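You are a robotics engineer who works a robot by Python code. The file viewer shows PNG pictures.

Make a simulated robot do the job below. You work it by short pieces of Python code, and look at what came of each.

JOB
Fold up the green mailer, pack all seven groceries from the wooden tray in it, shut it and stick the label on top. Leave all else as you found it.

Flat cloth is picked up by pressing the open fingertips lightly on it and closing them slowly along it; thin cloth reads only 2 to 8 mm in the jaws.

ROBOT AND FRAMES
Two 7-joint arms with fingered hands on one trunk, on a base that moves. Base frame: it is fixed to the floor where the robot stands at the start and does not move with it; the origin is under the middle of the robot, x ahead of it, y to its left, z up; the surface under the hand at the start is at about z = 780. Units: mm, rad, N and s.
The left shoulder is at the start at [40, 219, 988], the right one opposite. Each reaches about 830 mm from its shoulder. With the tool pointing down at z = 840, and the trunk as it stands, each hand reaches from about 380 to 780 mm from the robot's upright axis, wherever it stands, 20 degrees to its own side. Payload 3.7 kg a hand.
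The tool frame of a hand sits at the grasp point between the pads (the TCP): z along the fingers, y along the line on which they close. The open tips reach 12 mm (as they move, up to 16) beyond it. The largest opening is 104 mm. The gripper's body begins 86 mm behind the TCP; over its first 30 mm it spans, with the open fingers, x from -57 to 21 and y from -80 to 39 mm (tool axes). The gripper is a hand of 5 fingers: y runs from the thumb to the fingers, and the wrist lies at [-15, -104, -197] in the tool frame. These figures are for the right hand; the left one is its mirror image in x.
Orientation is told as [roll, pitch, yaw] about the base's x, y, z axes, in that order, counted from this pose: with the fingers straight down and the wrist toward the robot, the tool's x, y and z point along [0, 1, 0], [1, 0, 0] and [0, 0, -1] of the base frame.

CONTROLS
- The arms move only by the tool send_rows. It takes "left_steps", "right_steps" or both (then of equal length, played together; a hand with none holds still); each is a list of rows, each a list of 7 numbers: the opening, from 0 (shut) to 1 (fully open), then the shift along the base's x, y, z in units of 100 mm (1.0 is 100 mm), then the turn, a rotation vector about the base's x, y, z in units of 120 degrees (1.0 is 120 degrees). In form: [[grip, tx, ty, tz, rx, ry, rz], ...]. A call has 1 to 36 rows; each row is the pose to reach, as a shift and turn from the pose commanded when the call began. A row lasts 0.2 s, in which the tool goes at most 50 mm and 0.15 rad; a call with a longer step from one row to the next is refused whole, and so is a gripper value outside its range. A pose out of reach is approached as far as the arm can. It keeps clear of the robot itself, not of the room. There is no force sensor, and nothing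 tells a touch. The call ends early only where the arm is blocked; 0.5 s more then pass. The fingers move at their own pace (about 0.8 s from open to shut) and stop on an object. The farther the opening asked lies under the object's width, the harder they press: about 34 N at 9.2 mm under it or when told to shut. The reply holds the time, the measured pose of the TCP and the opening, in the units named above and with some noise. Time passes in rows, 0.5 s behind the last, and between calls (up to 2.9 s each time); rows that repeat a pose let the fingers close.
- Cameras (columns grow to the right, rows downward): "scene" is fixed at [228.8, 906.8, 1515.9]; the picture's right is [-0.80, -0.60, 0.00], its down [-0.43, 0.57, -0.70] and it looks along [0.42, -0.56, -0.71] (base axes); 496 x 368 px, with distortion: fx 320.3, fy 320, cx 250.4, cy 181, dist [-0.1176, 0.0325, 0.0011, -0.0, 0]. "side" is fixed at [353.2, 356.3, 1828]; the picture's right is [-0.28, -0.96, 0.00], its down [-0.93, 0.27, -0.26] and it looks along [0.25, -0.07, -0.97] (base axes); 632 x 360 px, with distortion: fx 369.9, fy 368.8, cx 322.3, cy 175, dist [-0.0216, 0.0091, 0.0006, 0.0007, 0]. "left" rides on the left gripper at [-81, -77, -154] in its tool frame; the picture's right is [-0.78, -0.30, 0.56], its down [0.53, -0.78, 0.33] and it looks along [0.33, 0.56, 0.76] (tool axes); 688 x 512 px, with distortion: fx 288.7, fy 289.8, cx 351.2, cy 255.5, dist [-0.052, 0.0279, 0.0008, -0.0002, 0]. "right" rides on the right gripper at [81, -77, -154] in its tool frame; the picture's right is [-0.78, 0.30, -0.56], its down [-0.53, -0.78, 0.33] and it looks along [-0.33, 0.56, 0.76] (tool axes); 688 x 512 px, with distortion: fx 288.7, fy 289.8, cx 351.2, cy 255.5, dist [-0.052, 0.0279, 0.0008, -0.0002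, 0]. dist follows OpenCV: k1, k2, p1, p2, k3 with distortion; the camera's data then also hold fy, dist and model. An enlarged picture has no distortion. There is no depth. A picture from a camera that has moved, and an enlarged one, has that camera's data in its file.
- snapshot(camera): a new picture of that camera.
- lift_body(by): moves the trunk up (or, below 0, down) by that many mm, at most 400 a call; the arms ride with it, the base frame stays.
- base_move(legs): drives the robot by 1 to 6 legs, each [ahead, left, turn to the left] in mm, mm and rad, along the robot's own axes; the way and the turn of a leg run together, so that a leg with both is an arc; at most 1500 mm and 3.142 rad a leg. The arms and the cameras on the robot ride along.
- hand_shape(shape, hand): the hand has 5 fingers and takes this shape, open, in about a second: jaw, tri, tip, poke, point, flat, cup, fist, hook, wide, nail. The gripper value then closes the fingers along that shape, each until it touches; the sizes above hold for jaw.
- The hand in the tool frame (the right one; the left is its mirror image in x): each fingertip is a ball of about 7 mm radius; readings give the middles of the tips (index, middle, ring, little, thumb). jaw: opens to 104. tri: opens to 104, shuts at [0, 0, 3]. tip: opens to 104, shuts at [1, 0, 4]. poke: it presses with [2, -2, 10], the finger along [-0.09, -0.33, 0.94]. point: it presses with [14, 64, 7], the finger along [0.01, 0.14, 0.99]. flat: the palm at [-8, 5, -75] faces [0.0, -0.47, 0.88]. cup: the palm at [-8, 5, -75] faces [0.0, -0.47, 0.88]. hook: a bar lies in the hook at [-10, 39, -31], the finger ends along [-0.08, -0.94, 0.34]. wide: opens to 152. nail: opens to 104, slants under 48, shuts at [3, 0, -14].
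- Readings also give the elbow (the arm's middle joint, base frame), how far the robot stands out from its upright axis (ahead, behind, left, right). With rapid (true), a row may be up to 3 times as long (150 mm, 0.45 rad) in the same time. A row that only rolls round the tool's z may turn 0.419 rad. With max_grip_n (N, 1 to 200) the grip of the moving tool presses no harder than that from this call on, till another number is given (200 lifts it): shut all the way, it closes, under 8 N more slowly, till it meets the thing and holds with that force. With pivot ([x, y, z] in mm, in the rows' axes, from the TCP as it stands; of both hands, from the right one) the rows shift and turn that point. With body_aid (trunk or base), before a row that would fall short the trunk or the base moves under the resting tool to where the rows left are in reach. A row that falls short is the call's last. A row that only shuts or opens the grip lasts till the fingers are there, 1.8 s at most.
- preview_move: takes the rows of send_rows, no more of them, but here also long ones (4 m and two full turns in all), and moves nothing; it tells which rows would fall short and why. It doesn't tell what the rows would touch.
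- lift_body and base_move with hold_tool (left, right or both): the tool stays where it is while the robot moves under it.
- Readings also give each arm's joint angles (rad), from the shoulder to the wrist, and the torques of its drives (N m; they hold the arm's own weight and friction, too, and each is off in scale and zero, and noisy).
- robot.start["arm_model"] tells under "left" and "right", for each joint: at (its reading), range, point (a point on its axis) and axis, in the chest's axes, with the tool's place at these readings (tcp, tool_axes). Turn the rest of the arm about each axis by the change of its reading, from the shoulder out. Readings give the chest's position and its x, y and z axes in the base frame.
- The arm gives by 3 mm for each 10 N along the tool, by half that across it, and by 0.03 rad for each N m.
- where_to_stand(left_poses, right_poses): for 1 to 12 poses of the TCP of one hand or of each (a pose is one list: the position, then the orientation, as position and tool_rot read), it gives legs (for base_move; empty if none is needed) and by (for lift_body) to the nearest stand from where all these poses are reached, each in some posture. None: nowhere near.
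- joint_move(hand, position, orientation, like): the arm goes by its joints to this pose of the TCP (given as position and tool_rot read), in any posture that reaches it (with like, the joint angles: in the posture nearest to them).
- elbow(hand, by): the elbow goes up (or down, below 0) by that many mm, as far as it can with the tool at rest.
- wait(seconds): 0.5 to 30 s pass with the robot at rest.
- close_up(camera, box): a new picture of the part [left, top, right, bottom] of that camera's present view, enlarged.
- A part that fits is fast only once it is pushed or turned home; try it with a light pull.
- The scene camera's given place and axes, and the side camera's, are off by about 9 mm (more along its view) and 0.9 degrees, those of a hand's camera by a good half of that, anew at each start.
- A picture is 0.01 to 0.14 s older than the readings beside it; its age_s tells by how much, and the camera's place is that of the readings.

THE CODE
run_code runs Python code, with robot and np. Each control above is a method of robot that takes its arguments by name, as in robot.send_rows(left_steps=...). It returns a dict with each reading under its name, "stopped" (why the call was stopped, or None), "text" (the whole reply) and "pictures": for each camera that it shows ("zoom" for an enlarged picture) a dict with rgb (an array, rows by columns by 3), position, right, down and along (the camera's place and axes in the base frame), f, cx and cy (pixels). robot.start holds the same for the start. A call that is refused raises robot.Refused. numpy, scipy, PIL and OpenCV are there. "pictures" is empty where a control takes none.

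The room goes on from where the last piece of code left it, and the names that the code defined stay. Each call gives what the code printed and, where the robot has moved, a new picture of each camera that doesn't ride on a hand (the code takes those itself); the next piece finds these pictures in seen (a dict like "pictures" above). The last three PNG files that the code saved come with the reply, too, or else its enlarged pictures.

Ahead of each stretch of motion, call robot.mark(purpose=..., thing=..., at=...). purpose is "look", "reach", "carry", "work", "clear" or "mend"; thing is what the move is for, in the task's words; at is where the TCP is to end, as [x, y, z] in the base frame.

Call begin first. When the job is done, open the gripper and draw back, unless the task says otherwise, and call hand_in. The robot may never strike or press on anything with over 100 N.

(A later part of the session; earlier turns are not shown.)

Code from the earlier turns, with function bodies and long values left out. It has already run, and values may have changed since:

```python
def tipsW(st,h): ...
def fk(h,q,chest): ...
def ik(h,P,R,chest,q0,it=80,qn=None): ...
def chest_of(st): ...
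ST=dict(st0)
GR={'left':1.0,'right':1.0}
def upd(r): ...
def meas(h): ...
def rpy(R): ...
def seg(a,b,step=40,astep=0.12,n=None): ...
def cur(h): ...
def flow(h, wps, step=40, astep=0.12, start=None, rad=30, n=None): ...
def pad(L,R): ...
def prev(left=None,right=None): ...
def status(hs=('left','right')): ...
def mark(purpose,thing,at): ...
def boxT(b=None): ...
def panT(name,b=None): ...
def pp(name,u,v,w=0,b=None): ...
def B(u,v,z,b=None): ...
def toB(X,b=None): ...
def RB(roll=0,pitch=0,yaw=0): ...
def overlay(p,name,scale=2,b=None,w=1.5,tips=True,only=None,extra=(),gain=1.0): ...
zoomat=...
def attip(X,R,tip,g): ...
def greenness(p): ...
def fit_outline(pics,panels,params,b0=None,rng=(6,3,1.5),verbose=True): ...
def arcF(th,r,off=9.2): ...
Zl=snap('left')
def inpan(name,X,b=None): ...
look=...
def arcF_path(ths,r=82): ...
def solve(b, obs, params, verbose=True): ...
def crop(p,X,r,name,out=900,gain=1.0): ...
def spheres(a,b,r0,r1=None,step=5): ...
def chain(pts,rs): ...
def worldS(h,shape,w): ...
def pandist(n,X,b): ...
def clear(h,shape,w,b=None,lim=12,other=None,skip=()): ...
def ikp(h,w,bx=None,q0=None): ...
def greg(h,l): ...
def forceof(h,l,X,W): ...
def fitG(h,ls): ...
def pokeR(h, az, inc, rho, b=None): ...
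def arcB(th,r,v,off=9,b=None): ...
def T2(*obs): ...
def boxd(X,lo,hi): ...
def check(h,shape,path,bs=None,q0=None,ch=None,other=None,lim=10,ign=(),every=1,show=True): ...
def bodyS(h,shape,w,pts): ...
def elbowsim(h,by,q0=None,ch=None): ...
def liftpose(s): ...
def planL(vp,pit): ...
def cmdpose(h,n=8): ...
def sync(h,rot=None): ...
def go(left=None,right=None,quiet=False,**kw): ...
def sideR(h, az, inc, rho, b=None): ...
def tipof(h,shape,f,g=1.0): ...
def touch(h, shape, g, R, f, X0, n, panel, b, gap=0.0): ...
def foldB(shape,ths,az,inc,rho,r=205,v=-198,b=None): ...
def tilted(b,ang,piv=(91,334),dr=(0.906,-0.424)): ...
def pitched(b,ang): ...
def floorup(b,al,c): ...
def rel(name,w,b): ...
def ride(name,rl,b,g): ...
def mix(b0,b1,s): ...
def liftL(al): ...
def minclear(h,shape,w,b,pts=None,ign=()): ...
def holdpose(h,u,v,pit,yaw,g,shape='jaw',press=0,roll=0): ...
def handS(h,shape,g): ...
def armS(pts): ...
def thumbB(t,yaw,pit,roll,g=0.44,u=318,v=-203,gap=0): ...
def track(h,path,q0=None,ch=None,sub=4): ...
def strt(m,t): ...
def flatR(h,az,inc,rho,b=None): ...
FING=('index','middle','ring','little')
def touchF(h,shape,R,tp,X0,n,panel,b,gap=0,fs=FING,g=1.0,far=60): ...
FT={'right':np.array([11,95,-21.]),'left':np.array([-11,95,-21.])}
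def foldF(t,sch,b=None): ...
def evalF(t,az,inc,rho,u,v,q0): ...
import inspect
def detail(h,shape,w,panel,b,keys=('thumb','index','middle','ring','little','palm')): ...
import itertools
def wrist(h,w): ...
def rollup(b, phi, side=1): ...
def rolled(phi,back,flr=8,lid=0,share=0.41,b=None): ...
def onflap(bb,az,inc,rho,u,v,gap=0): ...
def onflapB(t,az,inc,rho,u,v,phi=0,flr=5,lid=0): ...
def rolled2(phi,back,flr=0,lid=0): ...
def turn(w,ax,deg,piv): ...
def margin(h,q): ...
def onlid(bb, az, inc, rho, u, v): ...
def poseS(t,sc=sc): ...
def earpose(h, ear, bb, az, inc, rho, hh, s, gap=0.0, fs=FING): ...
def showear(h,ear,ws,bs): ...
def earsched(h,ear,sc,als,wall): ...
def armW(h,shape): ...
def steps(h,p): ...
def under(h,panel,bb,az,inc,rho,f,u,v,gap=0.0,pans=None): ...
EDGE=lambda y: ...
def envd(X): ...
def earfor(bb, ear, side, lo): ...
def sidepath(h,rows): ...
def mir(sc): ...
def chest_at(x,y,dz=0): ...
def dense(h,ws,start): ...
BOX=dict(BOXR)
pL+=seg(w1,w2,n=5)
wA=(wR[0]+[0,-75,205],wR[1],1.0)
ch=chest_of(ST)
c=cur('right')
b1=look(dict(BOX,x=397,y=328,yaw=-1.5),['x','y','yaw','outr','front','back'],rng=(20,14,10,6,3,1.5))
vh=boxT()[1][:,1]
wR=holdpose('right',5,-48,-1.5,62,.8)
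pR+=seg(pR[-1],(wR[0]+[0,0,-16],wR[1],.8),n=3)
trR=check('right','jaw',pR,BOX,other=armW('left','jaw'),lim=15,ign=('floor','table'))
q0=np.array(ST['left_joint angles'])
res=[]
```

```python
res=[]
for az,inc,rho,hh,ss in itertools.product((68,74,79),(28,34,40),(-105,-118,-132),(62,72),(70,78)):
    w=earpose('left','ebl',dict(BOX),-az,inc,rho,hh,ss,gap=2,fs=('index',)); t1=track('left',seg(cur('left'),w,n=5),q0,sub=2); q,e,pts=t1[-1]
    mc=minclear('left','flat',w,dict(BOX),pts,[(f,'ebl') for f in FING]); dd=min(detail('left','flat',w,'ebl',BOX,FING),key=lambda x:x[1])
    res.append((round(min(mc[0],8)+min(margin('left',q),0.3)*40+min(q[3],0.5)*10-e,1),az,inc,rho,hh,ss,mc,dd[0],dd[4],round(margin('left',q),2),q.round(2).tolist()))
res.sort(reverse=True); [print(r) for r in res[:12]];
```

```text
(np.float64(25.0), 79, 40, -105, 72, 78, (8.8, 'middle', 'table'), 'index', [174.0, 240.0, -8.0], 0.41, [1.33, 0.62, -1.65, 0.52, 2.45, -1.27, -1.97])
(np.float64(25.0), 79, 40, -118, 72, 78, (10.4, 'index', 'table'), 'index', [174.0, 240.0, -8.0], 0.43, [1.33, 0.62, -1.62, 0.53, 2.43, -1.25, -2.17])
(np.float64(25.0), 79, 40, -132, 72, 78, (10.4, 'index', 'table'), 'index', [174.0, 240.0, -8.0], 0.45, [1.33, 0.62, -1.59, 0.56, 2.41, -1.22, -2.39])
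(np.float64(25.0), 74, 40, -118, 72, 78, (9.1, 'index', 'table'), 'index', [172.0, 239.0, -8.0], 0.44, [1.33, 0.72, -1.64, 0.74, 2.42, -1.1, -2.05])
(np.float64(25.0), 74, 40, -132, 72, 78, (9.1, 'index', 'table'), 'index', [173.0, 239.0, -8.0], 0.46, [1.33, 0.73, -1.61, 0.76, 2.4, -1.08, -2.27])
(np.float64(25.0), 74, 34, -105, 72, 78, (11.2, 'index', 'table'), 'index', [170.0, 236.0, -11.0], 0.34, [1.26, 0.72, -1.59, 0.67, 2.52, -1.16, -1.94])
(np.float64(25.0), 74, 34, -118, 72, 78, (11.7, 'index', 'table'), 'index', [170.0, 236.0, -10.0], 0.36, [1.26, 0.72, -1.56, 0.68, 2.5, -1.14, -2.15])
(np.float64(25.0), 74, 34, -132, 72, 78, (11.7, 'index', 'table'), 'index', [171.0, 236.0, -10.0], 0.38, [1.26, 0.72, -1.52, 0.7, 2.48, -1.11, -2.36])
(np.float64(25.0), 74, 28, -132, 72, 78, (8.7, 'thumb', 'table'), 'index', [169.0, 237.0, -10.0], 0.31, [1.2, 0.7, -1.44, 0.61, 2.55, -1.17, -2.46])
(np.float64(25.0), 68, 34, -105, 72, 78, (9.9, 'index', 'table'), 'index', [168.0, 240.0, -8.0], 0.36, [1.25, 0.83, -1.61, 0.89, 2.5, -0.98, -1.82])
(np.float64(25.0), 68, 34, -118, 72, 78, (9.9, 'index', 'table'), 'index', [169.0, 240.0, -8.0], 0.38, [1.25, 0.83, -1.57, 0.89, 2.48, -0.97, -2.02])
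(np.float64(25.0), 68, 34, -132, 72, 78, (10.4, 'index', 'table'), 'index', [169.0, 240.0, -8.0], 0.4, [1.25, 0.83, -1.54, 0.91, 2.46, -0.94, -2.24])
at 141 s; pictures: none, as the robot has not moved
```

```python
scbL=mir(dict(a=[0,10,22,50,80,122],th=[30.5,39,46,43,36,32],az=[74,76,78,78,76,74],inc=[34,35,35,33,31,29],rho=[-108,-98,-88,-86,-90,-92],h=[70,63,56,53,50,48],s=[76,70,66,70,70,70]))
alsL=[1,6,13,22,34,47,61,75,89,102,113,121]
wbL,bbL=earsched('left','ebl',scbL,alsL,'back'); showear('left','ebl',wbL,bbL)
wpre=earpose('left','ebl',dict(BOX),-74,34,-108,70,76,gap=2.5,fs=('index',))
wsh=(wpre[0]+[-75,40,165],flatR('left',-74,38,-98),1.0)
c=cur('left')
pL1=flow('left',[(c[0]+[12,5,115],c[1],.9),(wsh[0]*0.5+c[0]*0.5+[0,0,75],RB(0,-6,-68),1),wsh],step=42,rad=50)
pL2=flow('left',[(wpre[0]+vh*46+[0,0,50],wpre[1],1),(wpre[0]+vh*30+[0,0,4],wpre[1],1),wpre],start=wsh,step=36,rad=22)
oR=dict(worldS('right','jaw',wR),**armS(trR[-1][2]))
t1=check('left','jaw',pL1,BOX,other=oR,lim=12,ign=('floor','table')); t2=check('left','flat',[wsh]+pL2,BOX,q0=t1[-1][0],lim=12); t3=check('left','flat',wbL,bbL,q0=t2[-1][0],lim=12,other=oR)
print(wsh[0].round(),len(pL1),len(pL2))
```

```text
1 index -0.2 64.0 97.0 | 6 index -0.3 67.0 97.0 | 13 index -0.2 65.0 95.0 | 22 index -0.4 62.0 92.0 | 34 index -0.3 54.0 68.0 | 47 index -0.2 52.0 71.0 | 61 index -0.1 48.0 74.0 | 75 index -0.5 43.0 77.0 | 89 middle -0.5 54.0 64.0 | 102 middle -0.1 51.0 67.0 | 113 middle -0.2 49.0 69.0 | 121 middle -0.3 47.0 70.0 | 
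left 11 rows; maxerr 0.0 margin [1.07 1.34 0.55 0.23 0.47 0.77 1.55] elbow z min 1114 end q [ 1.69  1.09 -1.74  1.22  2.39 -1.24 -1.45] 
    []
left 8 rows; maxerr 0.0 margin [1.28 1.11 0.82 0.52 0.28 0.74 0.96] elbow z min 1032 end q [ 1.28  0.72 -1.65  0.67  2.57 -1.14 -2.  ] 
    [((2.2, 7), ('index', 'ebl')), ((8.5, 7), ('index', 'table')), ((9.4, 7), ('middle', 'table'))]
left 12 rows; maxerr 0.0 margin [1.53 1.16 0.79 0.72 0.3  0.89 1.03] elbow z min 1035 end q [ 1.42  1.05 -1.78  1.57  2.47 -0.71 -1.38] 
    [((-0.5, 7), ('index', 'ebl')), ((-0.5, 8), ('middle', 'ebl')), ((8.3, 11), ('ring', 'ebl')), ((8.8, 0), ('index', 'table')), ((9.4, 0), ('middle', 'table'))]
[503. 673. 927.] 11 7
at 141 s; pictures: none, as the robot has not moved
```

```python
mark('reach','green mailer: hold its floor, other hand to the left back ear',wpre[0])
go([cur('left')]*3+pL1,pR)
upd(robot.hand_shape(shape='flat',hand='left')); GR['left']=1.0; print(ST['left_fingertips'])
go(left=pL2[:-2]); print(ST['left_fingertips'],[ (tipof('left','flat',f)).tolist() for f in list(FING)+['thumb']])
b1=look(dict(BOX),['x','y','yaw','outr','front','back'],rng=(6,3,1.5)); overlay(Zl,'c.png',1.5,b=b1)
```

```text
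left meas [504.7 674.  926.1] meas-cmd [ 2.   0.7 -0.6] rot err [-0.004 -0.006  0.005] w 96.2 q [ 1.7   1.08 -1.75  1.21  2.4  -1.24 -1.44] elbow [182.7, 814.5, 1118.5]
right meas [401.9 281.6 794.7] meas-cmd [ 1.4  2.7 16.9] rot err [-0.008 -0.    -0.006] w 82.4 q [ 1.2   0.72 -1.49  1.96  1.12 -0.86  0.2 ] elbow [246.7, -89.6, 1007.5]
[[-11.1, 92.1, -19.1], [11.0, 103.5, -15.9], [31.8, 92.9, -17.9], [52.3, 72.2, -31.2], [-46.6, 53.0, -45.1]]
left meas [579.3 672.1 790.7] meas-cmd [1.5 1.2 3.1] rot err [-0.001 -0.001 -0.001] w 0.0 q [ 1.32  0.73 -1.57  0.58  2.5  -1.27 -2.  ] elbow [258.7, 740.4, 1038.2]
[[-12.0, 96.7, -24.3], [10.9, 105.4, -19.3], [31.8, 98.9, -24.0], [55.2, 72.7, -33.1], [-40.0, 56.6, -46.5]] [[-11.0, 95.0, -21.0], [10.0, 102.0, -15.0], [31.0, 95.0, -21.0], [54.0, 72.0, -29.0], [-42.0, 55.0, -46.0]]
717 pts, med res 0.62 {'x': 395.7, 'y': 327.2, 'yaw': -0.2, 'outr': 42.7, 'front': 60.0, 'back': 30.4}
at 148 s; pictures: scene, side, a.png, b.png, c.png
```

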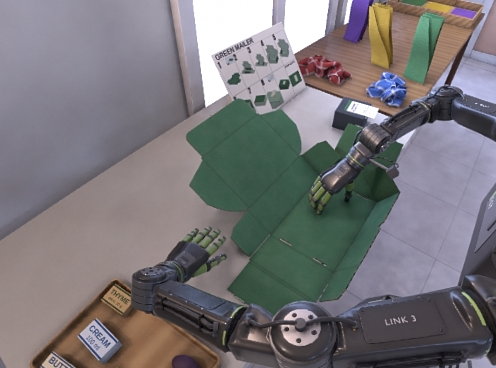

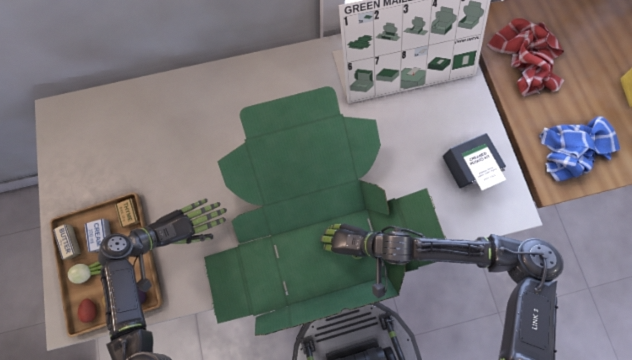

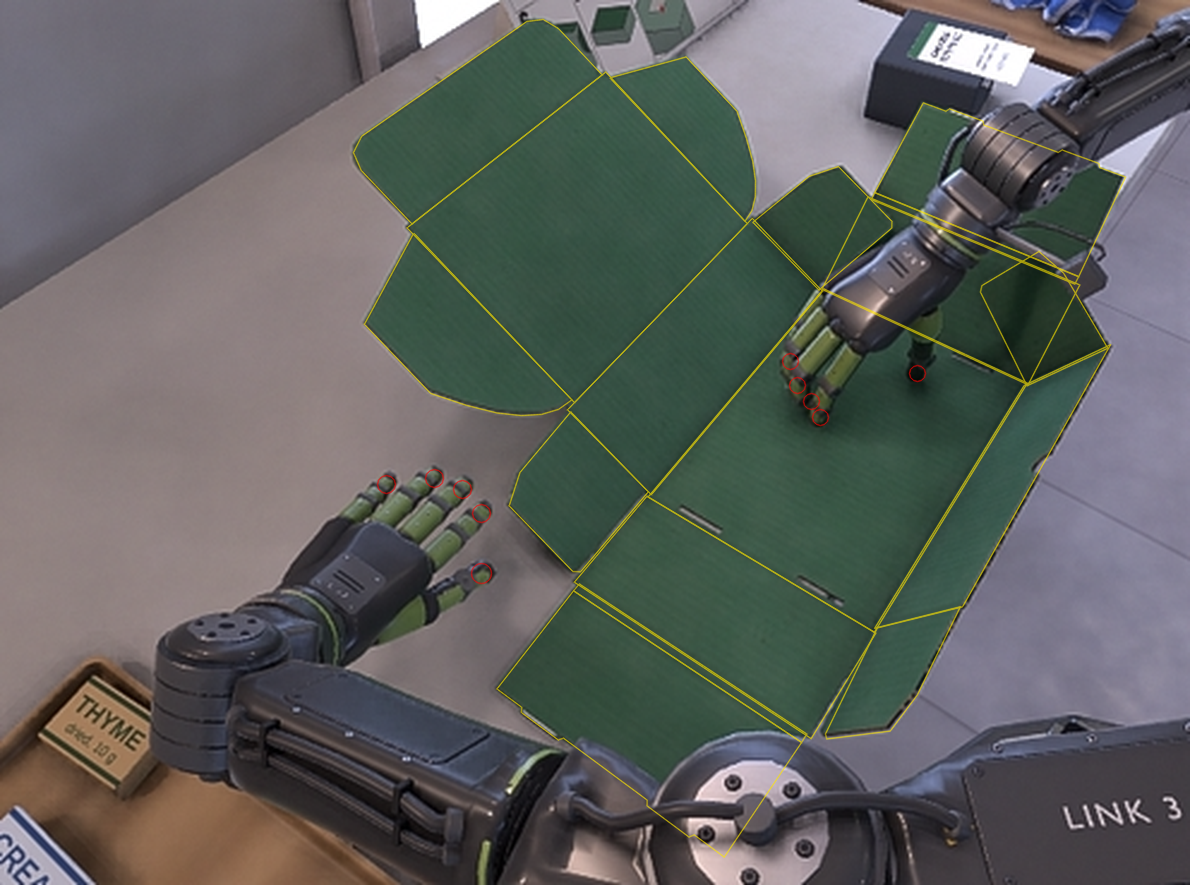

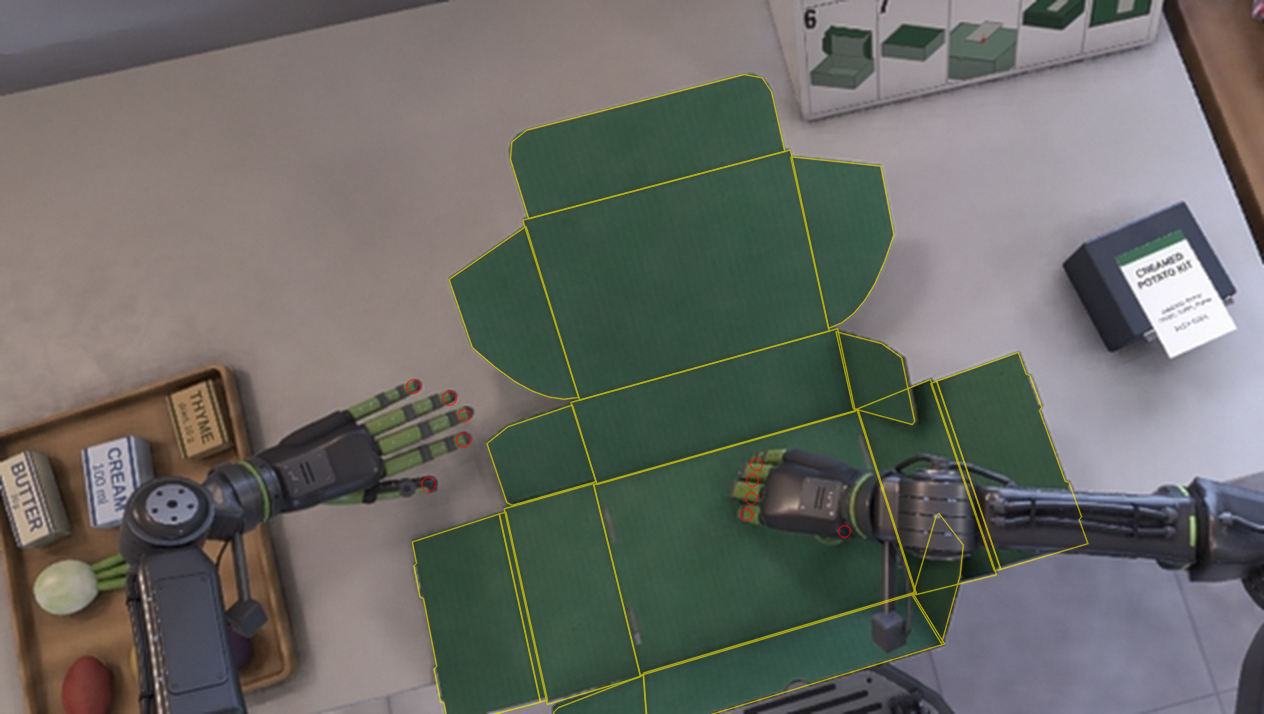

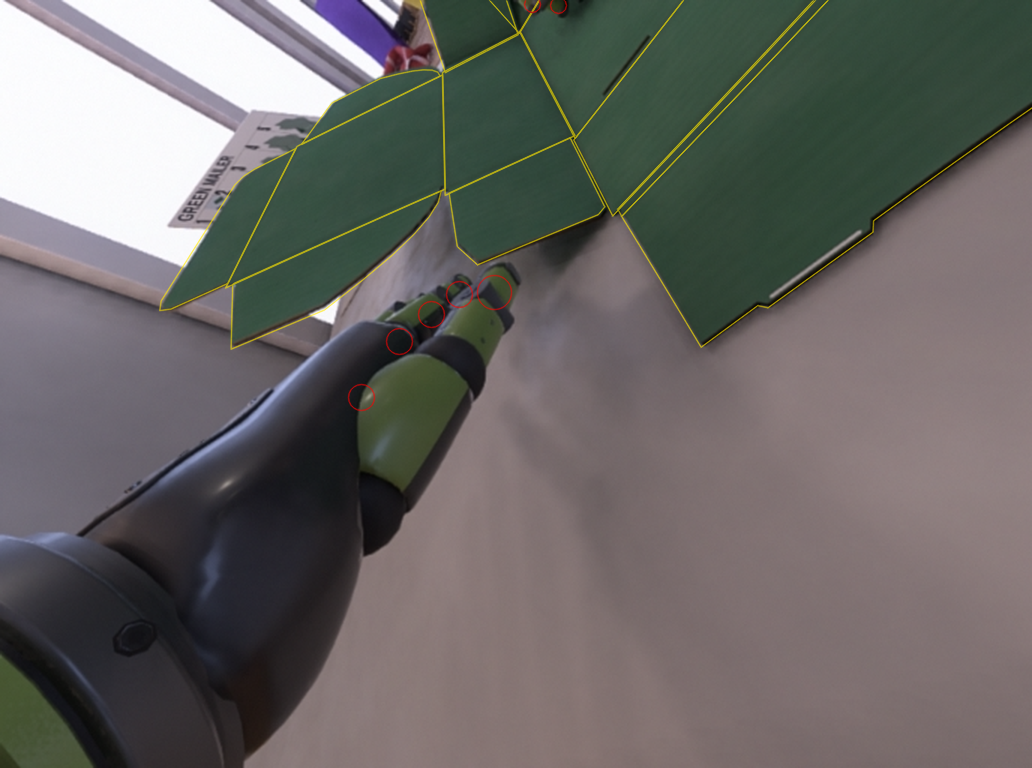

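```python
w_=(wpre[0]+[0,0,-3],wpre[1],1)
p=seg(cur('left'),(w_[0]+vh*18+[0,0,1],w_[1],1),n=1)+[w_]+[(wbL[0][0]+[0,0,-2],wbL[0][1],1)]+wbL[1:]; steps('left',p)
mark('work','green mailer: fold the left back ear in',p[-1][0])
go(left=p)
b1=look(dict(bbL[-1]),['x','y','yaw','back','ebl'],rng=(14,10,6,3,1.5)); overlay(Zl,'c.png',1.5,b=b1)
```

```text
steps [34, 18, 10, 17, 22, 28, 19, 16, 16, 18, 17, 16, 14, 11] [0.0, 0.0, 0.02, 0.08, 0.1, 0.12, 0.02, 0.02, 0.02, 0.03, 0.02, 0.02, 0.01, 0.01]
left meas [466.6 524.5 818.1] meas-cmd [ 0.3 -0.7  0.5] rot err [-0.004 -0.    -0.002] w 0.0 q [ 1.31  1.05 -1.61  1.58  2.35 -0.76 -1.29] elbow [186.6, 807.9, 1056.1]
709 pts, med res 0.57 {'x': 395.6, 'y': 327.2, 'yaw': -0.3, 'back': 33.6, 'ebl': 120.4}
at 152 s; pictures: scene, side, a.png, b.png, c.png
```

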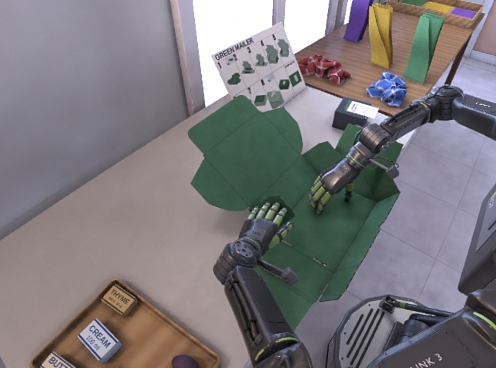

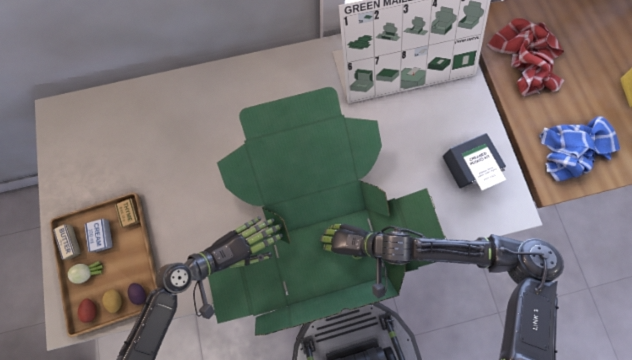

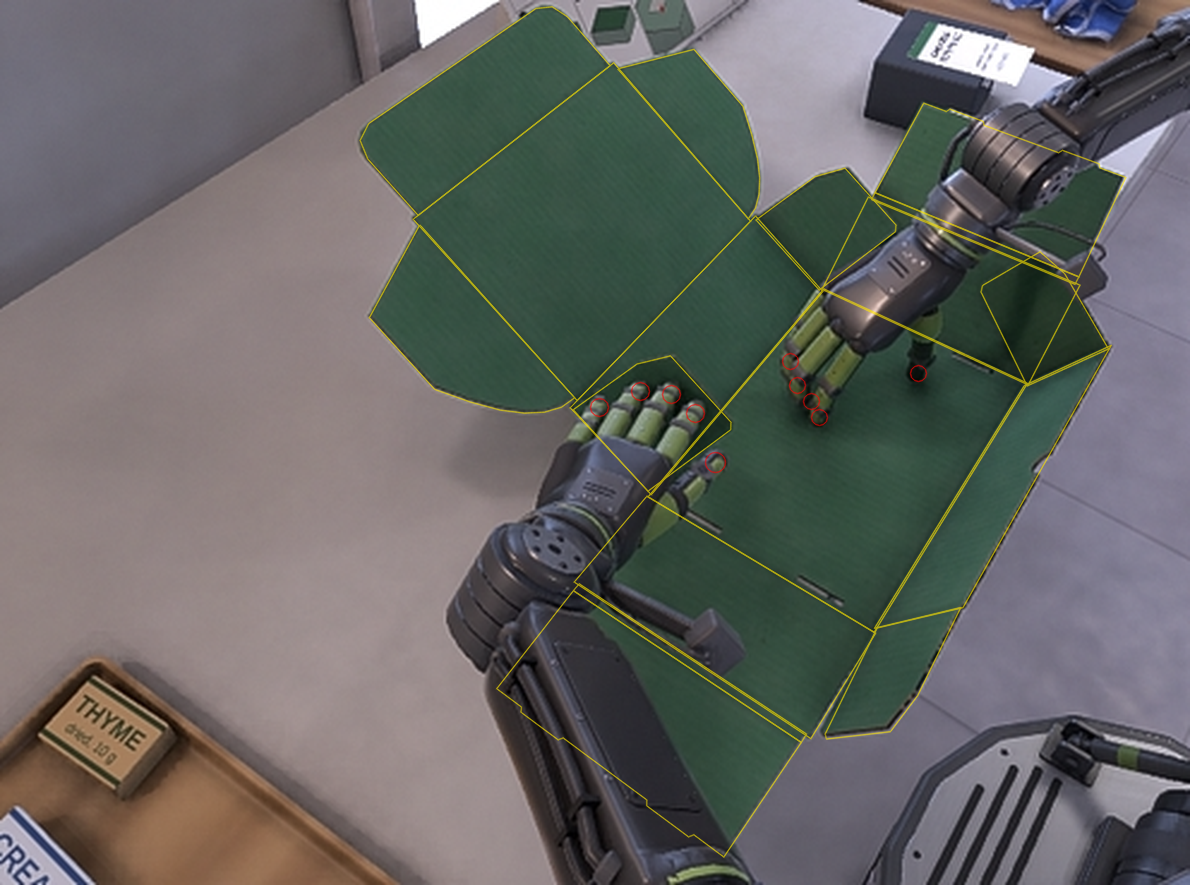

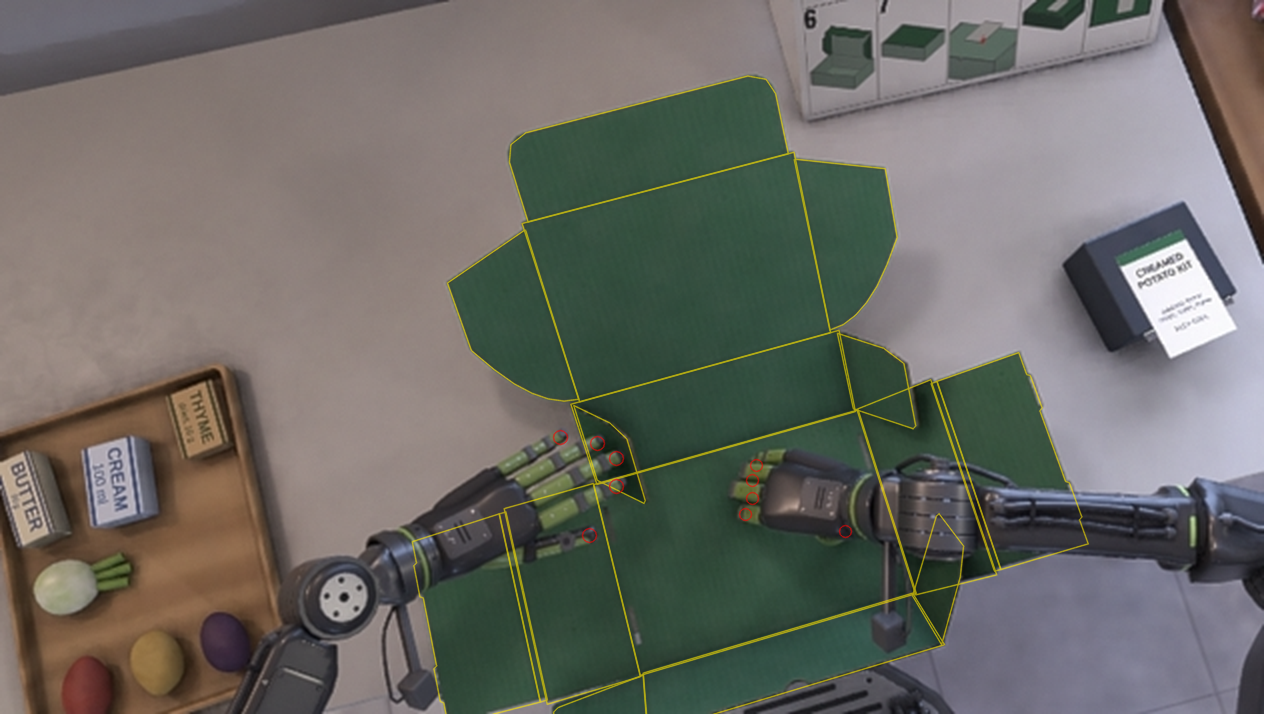

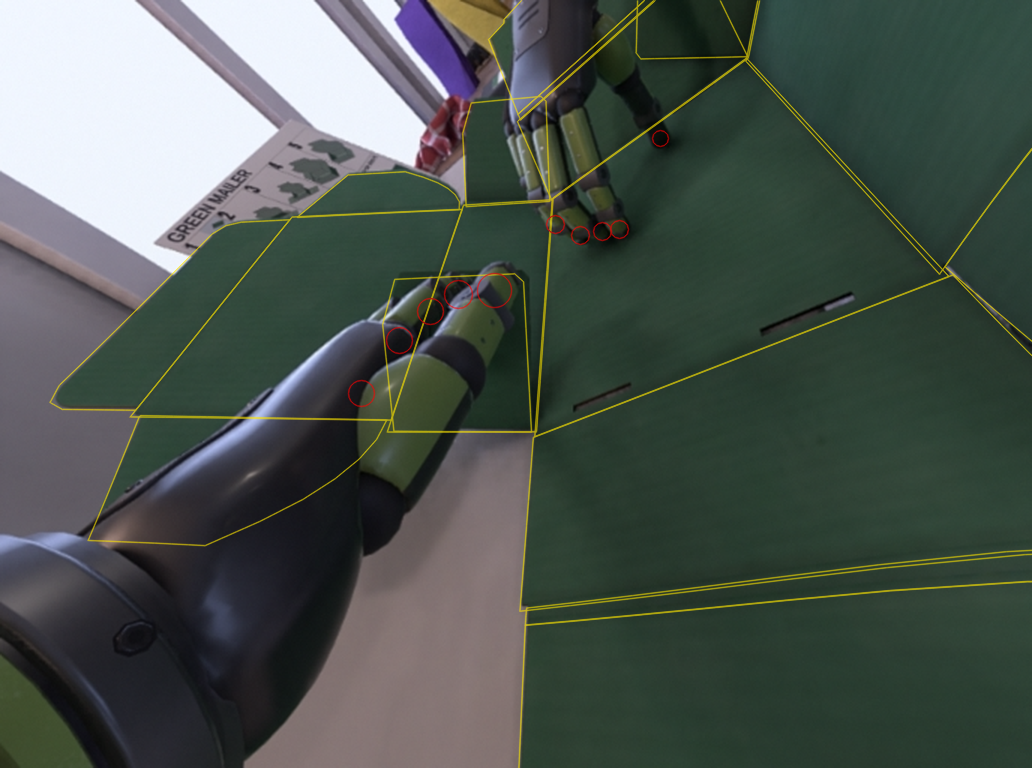

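```python
BOX.update(x=395.6,y=327.2,yaw=-0.25,ebl=61,back=30.5,front=60,outr=42.7)
scfL=mir(dict(a=[0,22,50,80,120,142],th=[60,73,72,66,60,57],az=[102,104,108,113,121,128],inc=[42,41,39,37,35,34],rho=[-50,-48,-44,-40,-36,-34],h=[46,46,48,50,48,46],s=[62,63,68,70,70,70]))
alfL=[-5,6,18,31,45,59,73,87,100,112,124,134,141]
wfL,bfL=earsched('left','efl',scfL,alfL,'front'); showear('left','efl',wfL,bfL)
wpre=earpose('left','efl',dict(BOX),-102,42,-50,46,62,gap=9)
c=cur('left'); w1=(c[0]+vh*75+[0,0,5],c[1],1)
w2=attip(B(-40,255,880),flatR('left',-92,38,-65),FT['left'],1); w3=attip(B(-185,247,858),flatR('left',-102,42,-50),FT['left'],1)
p1=seg(c,(c[0]+vh*20,c[1],1),n=1); p1+=flow('left',[w1,w2,w3,wpre],step=42,rad=40,start=p1[-1]); steps('left',p1+wfL)
tr=check('left','flat',p1+wfL,[dict(BOX,ebl=max(61,120-18*(i+1))) for i in range(len(p1))]+bfL,lim=12,other=armW('right','jaw'))
ok=max(t[1] for t in tr)<1 and min(margin('left',t[0]) for t in tr)>0.12
if ok:
    mark('work','green mailer: fold the left front ear in',wfL[-1][0])
    go(left=p1+wfL[:4])
    b1=look(dict(bfL[3],efr=70),['x','y','yaw','front','efl','efr','outr','back'],rng=(14,10,6,3,1.5)); overlay(Zl,'c.png',1.5,b=b1)
```

```text
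-5 little -0.5 75.0 95.0 | 6 little -0.3 72.0 97.0 | 18 little -0.4 61.0 93.0 | 31 ring -0.1 48.0 54.0 | 45 ring -0.3 43.0 72.0 | 59 middle -0.4 50.0 62.0 | 73 middle -0.3 47.0 67.0 | 87 middle -0.0 45.0 70.0 | 100 middle -0.3 43.0 70.0 | 112 middle -0.2 42.0 70.0 | 124 middle -0.3 41.0 71.0 | 134 middle -0.4 41.0 71.0 | 141 middle -0.4 41.0 71.0 | 
steps [20, 24, 39, 40, 40, 40, 40, 40, 40, 39, 39, 40, 16, 11, 28, 33, 30, 26, 21, 17, 17, 16, 14, 13, 10, 7] [0.0, 0.0, 0.05, 0.1, 0.11, 0.11, 0.08, 0.06, 0.06, 0.05, 0.01, 0.0, 0.0, 0.0, 0.01, 0.02, 0.03, 0.03, 0.04, 0.04, 0.04, 0.04, 0.04, 0.04, 0.05, 0.03]
left 26 rows; maxerr 0.0 margin [1.56 0.9  0.77 0.26 0.43 0.52 1.59] elbow z min 1057 end q [ 1.39  0.89 -1.69  1.57  2.36 -1.49 -0.78] 
    [((-4.0, 0), ('middle', 'ebl')), ((-0.5, 13), ('little', 'efl')), ((-0.4, 25), ('middle', 'efl')), ((-0.3, 17), ('ring', 'efl')), ((-0.2, 1), ('index', 'ebl')), ((3.4, 21), ('index', 'efl')), ((8.1, 0), ('ring', 'ebl')), ((9.7, 13), ('palm', 'efl'))]
left meas [247.3 600.8 839.9] meas-cmd [ 0.9 -1.   2.5] rot err [-0.021 -0.014 -0.009] w 0.0 q [ 1.33  1.4  -1.64  1.93  2.24 -1.26 -0.83] elbow [86.3, 854.9, 1083.5]
770 pts, med res 0.76 {'x': 402.1, 'y': 324.1, 'yaw': -2.9, 'front': 80.7, 'efl': 3.8, 'efr': 38.8, 'outr': 26.1, 'back': 32.0}
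at 156 s; pictures: scene, side, a.png, b.png, c.png
```

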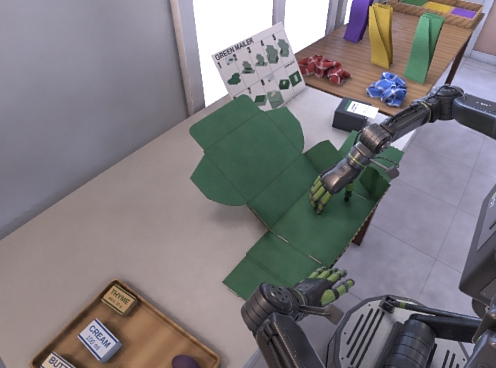

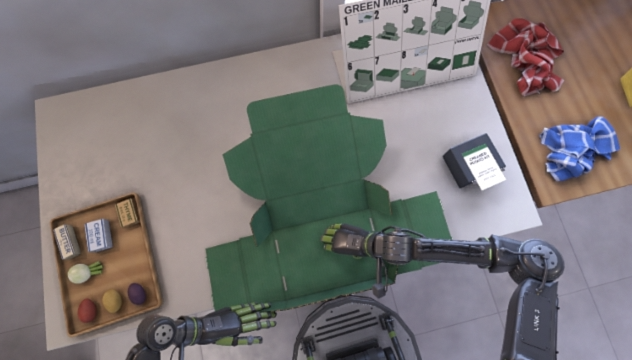

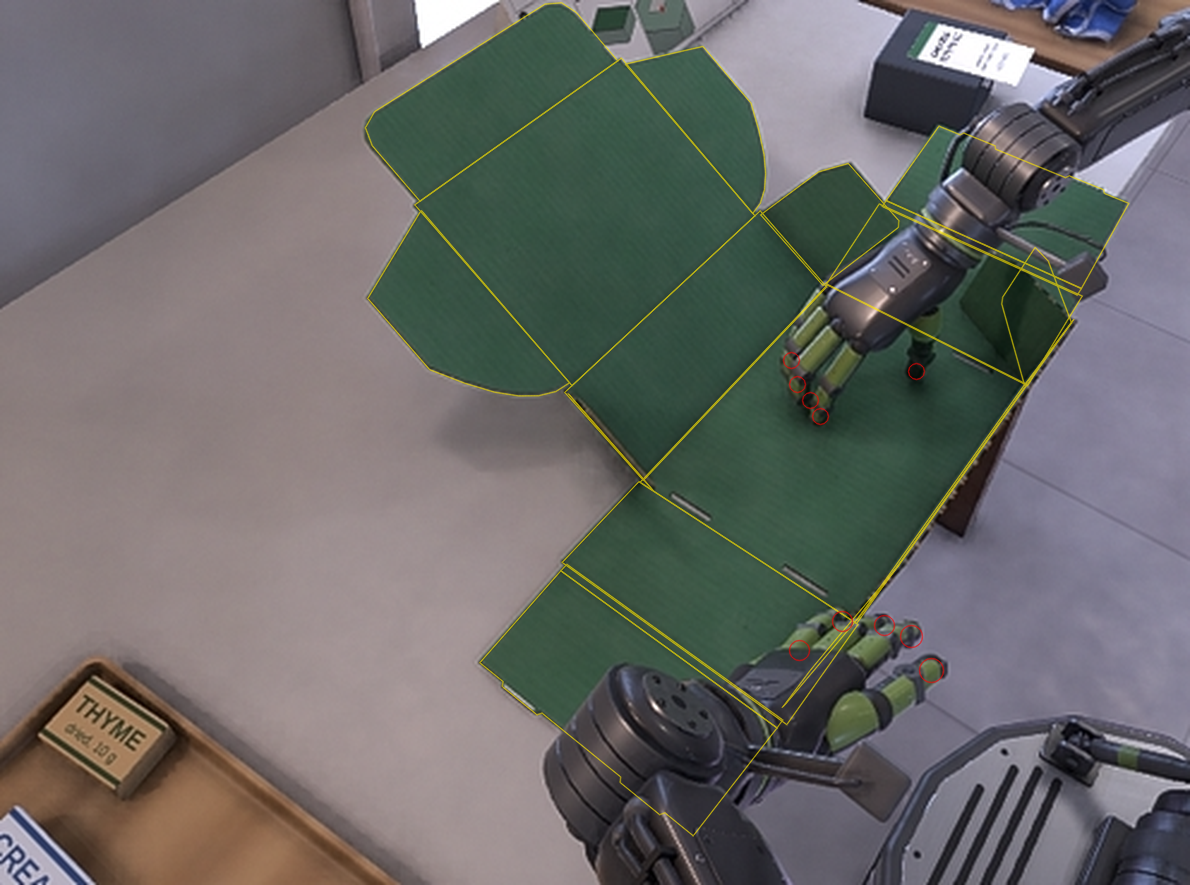

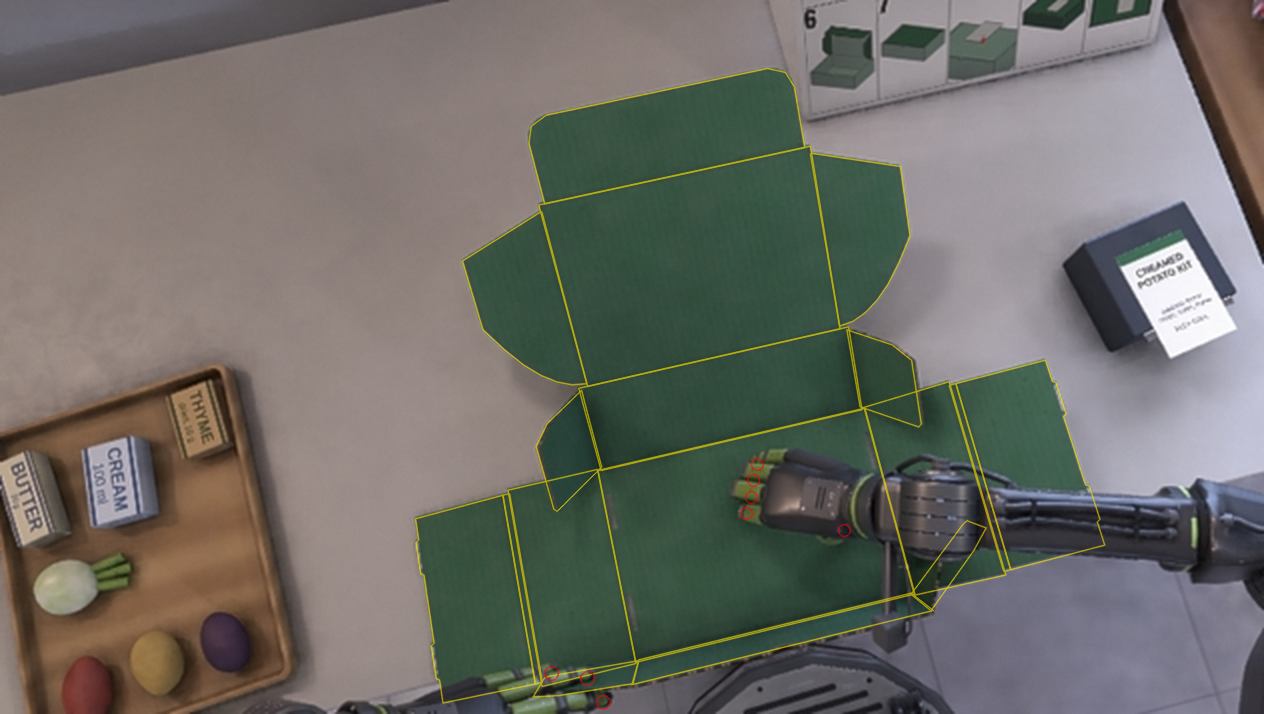

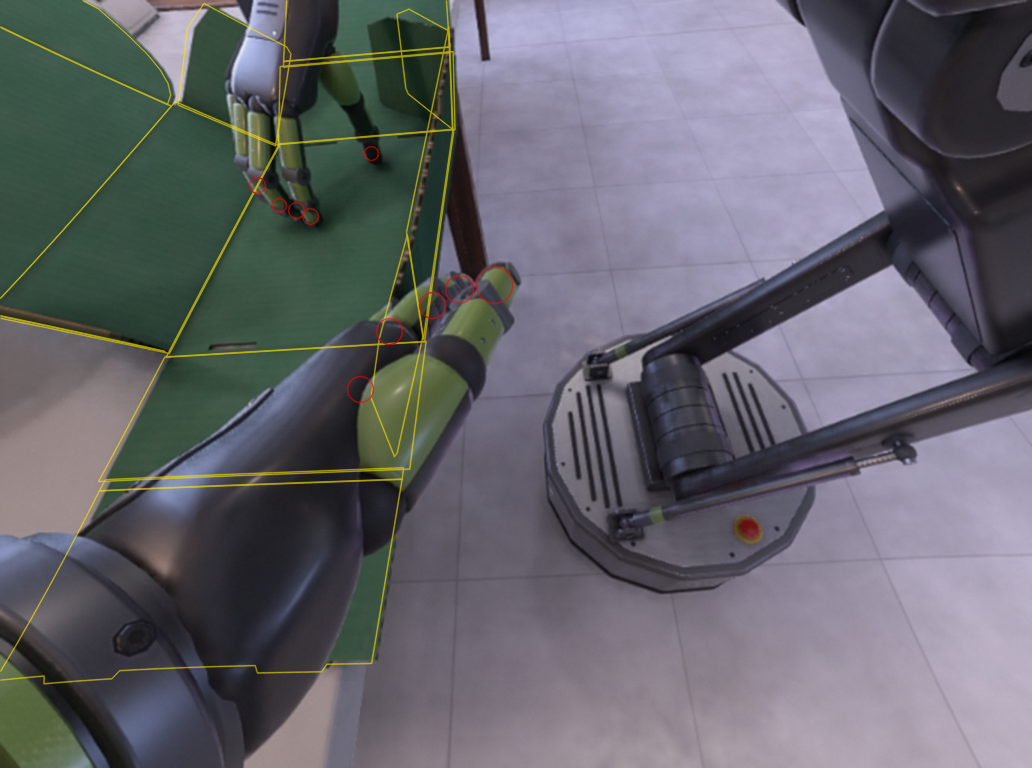

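```python
b1=dict(b1,efr=62)
print(detail('left','flat',(meas('left')[0],meas('left')[1],1),'efl',b1)); print([inpan('efl',x,b1).round().tolist() for x in tipsW(ST,'left')],ST['left_fingertips'])
X=tipsW(ST,'left')[3]
Z1=zoomat('scene',X,40,'a.png',1.5); Z2=zoomat('side',X,40,'b.png',1.5); Z3=zoomat('scene',pp('efr',-110,-220,0,b1),40,'c.png',1.5)
```

```text
[('thumb', np.float64(57.6), 21, 22, [-224.0, 207.0, -52.0]), ('index', np.float64(21.6), 14, 19, [-192.0, 189.0, -30.0]), ('middle', np.float64(3.1), 11, 20, [-188.0, 206.0, -12.0]), ('ring', np.float64(-8.1), 12, 19, [-172.0, 209.0, 1.0]), ('little', np.float64(1.9), 14, 15, [-148.0, 218.0, 10.0]), ('palm', np.float64(36.7), 30, 40, [-203.0, 270.0, 21.0])]
[[-186.0, 175.0, -31.0], [-168.0, 171.0, -15.0], [-158.0, 184.0, 6.0], [-152.0, 217.0, 15.0], [-223.0, 206.0, -50.0]] [[-12.5, 95.2, -25.5], [9.1, 106.0, -20.3], [34.3, 101.6, -28.7], [54.4, 73.8, -34.5], [-40.0, 56.6, -46.5]]
at 156 s; pictures: a.png, b.png, c.png
```

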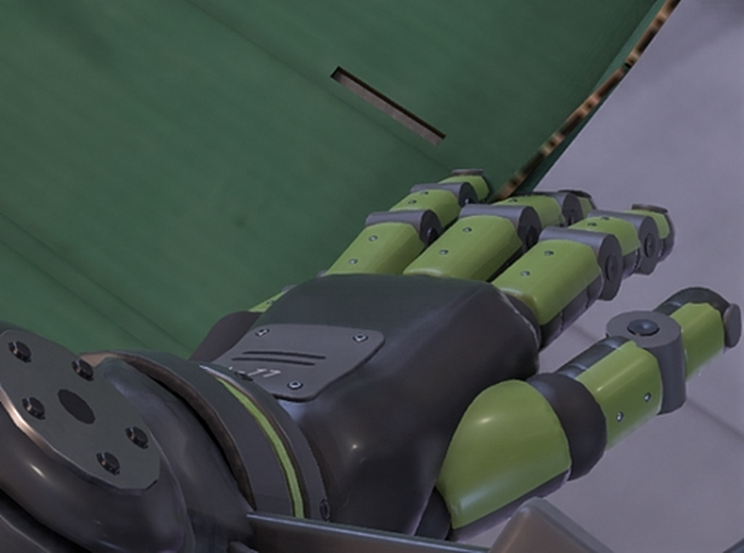

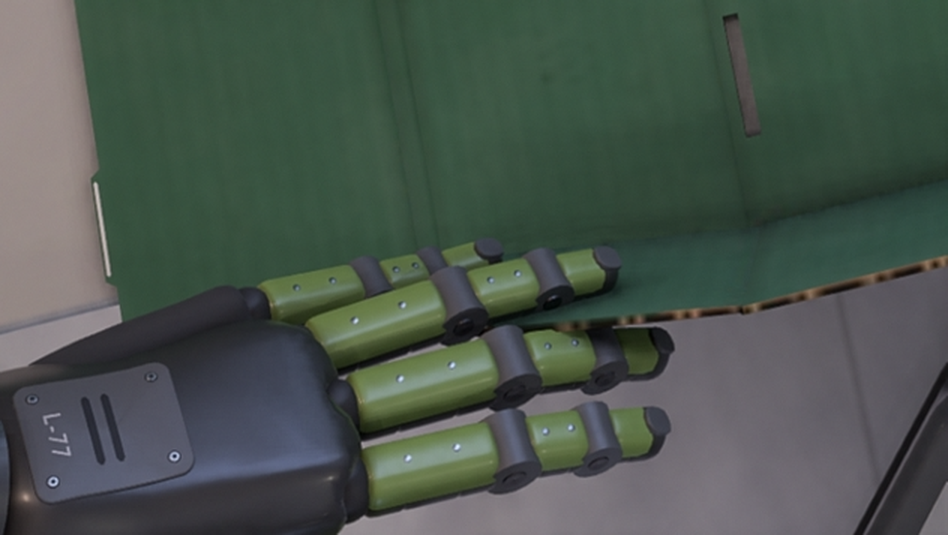

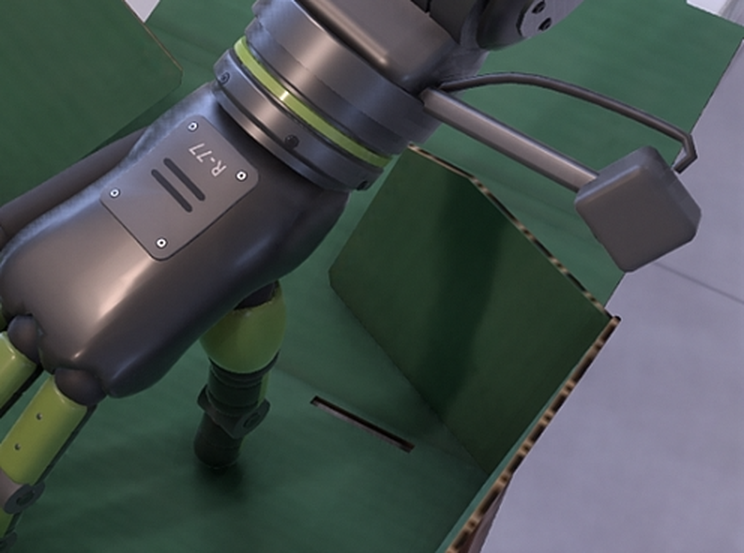

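```python
c=cur('left'); d=c[1]@np.array([0,.7,.714]); print(d)
w1=(c[0]-d*22+[-16,0,-3],c[1],1); w2=(c[0]-d*75+[-24,0,0],c[1],1); w3=(c[0]-d*100+[10,0,55],c[1],1)
p=seg(c,w1,n=2)+flow('left',[w2,w3],start=w1,step=30,rad=24)
BOX.update(x=402.1,y=324.1,yaw=-2.9)
check('left','flat',p,dict(BOX,front=64),lim=8)
mark('mend','green mailer: free the left front ear from the fingers',p[-1][0])
go(left=p)
b1=look(dict(BOX,front=63,outr=38,efr=63,efl=-2),['x','y','yaw','front','efl','outr','back','ebl','ebr'],rng=(14,10,6,3,1.5)); overlay(Zl,'c.png',1.5,b=b1)
```

```text
[-0.20407862 -0.73410649 -0.64748404]
left 8 rows; maxerr 0.0 margin [1.43 1.06 0.92 0.57 0.51 0.31 2.14] elbow z min 1090 end q [ 1.53  1.43 -1.48  1.7   2.35 -1.7  -0.78] 
    [((-7.0, 0), ('middle', 'efl')), ((0.4, 0), ('index', 'efl')), ((5.3, 1), ('ring', 'efl'))]
left meas [276.5 674.8 955.8] meas-cmd [-0.3 -0.4 -1.3] rot err [-0.005 -0.005  0.002] w 0.0 q [ 1.5   1.44 -1.43  1.71  2.35 -1.7  -0.76] elbow [80.8, 854.7, 1101.1]
865 pts, med res 0.6 {'x': 402.1, 'y': 324.2, 'yaw': -2.9, 'front': 71.6, 'efl': -9.6, 'outr': 32.3, 'back': 32.1, 'ebl': 63.1, 'ebr': 62.4}
at 158 s; pictures: scene, side, a.png, b.png, c.png
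```

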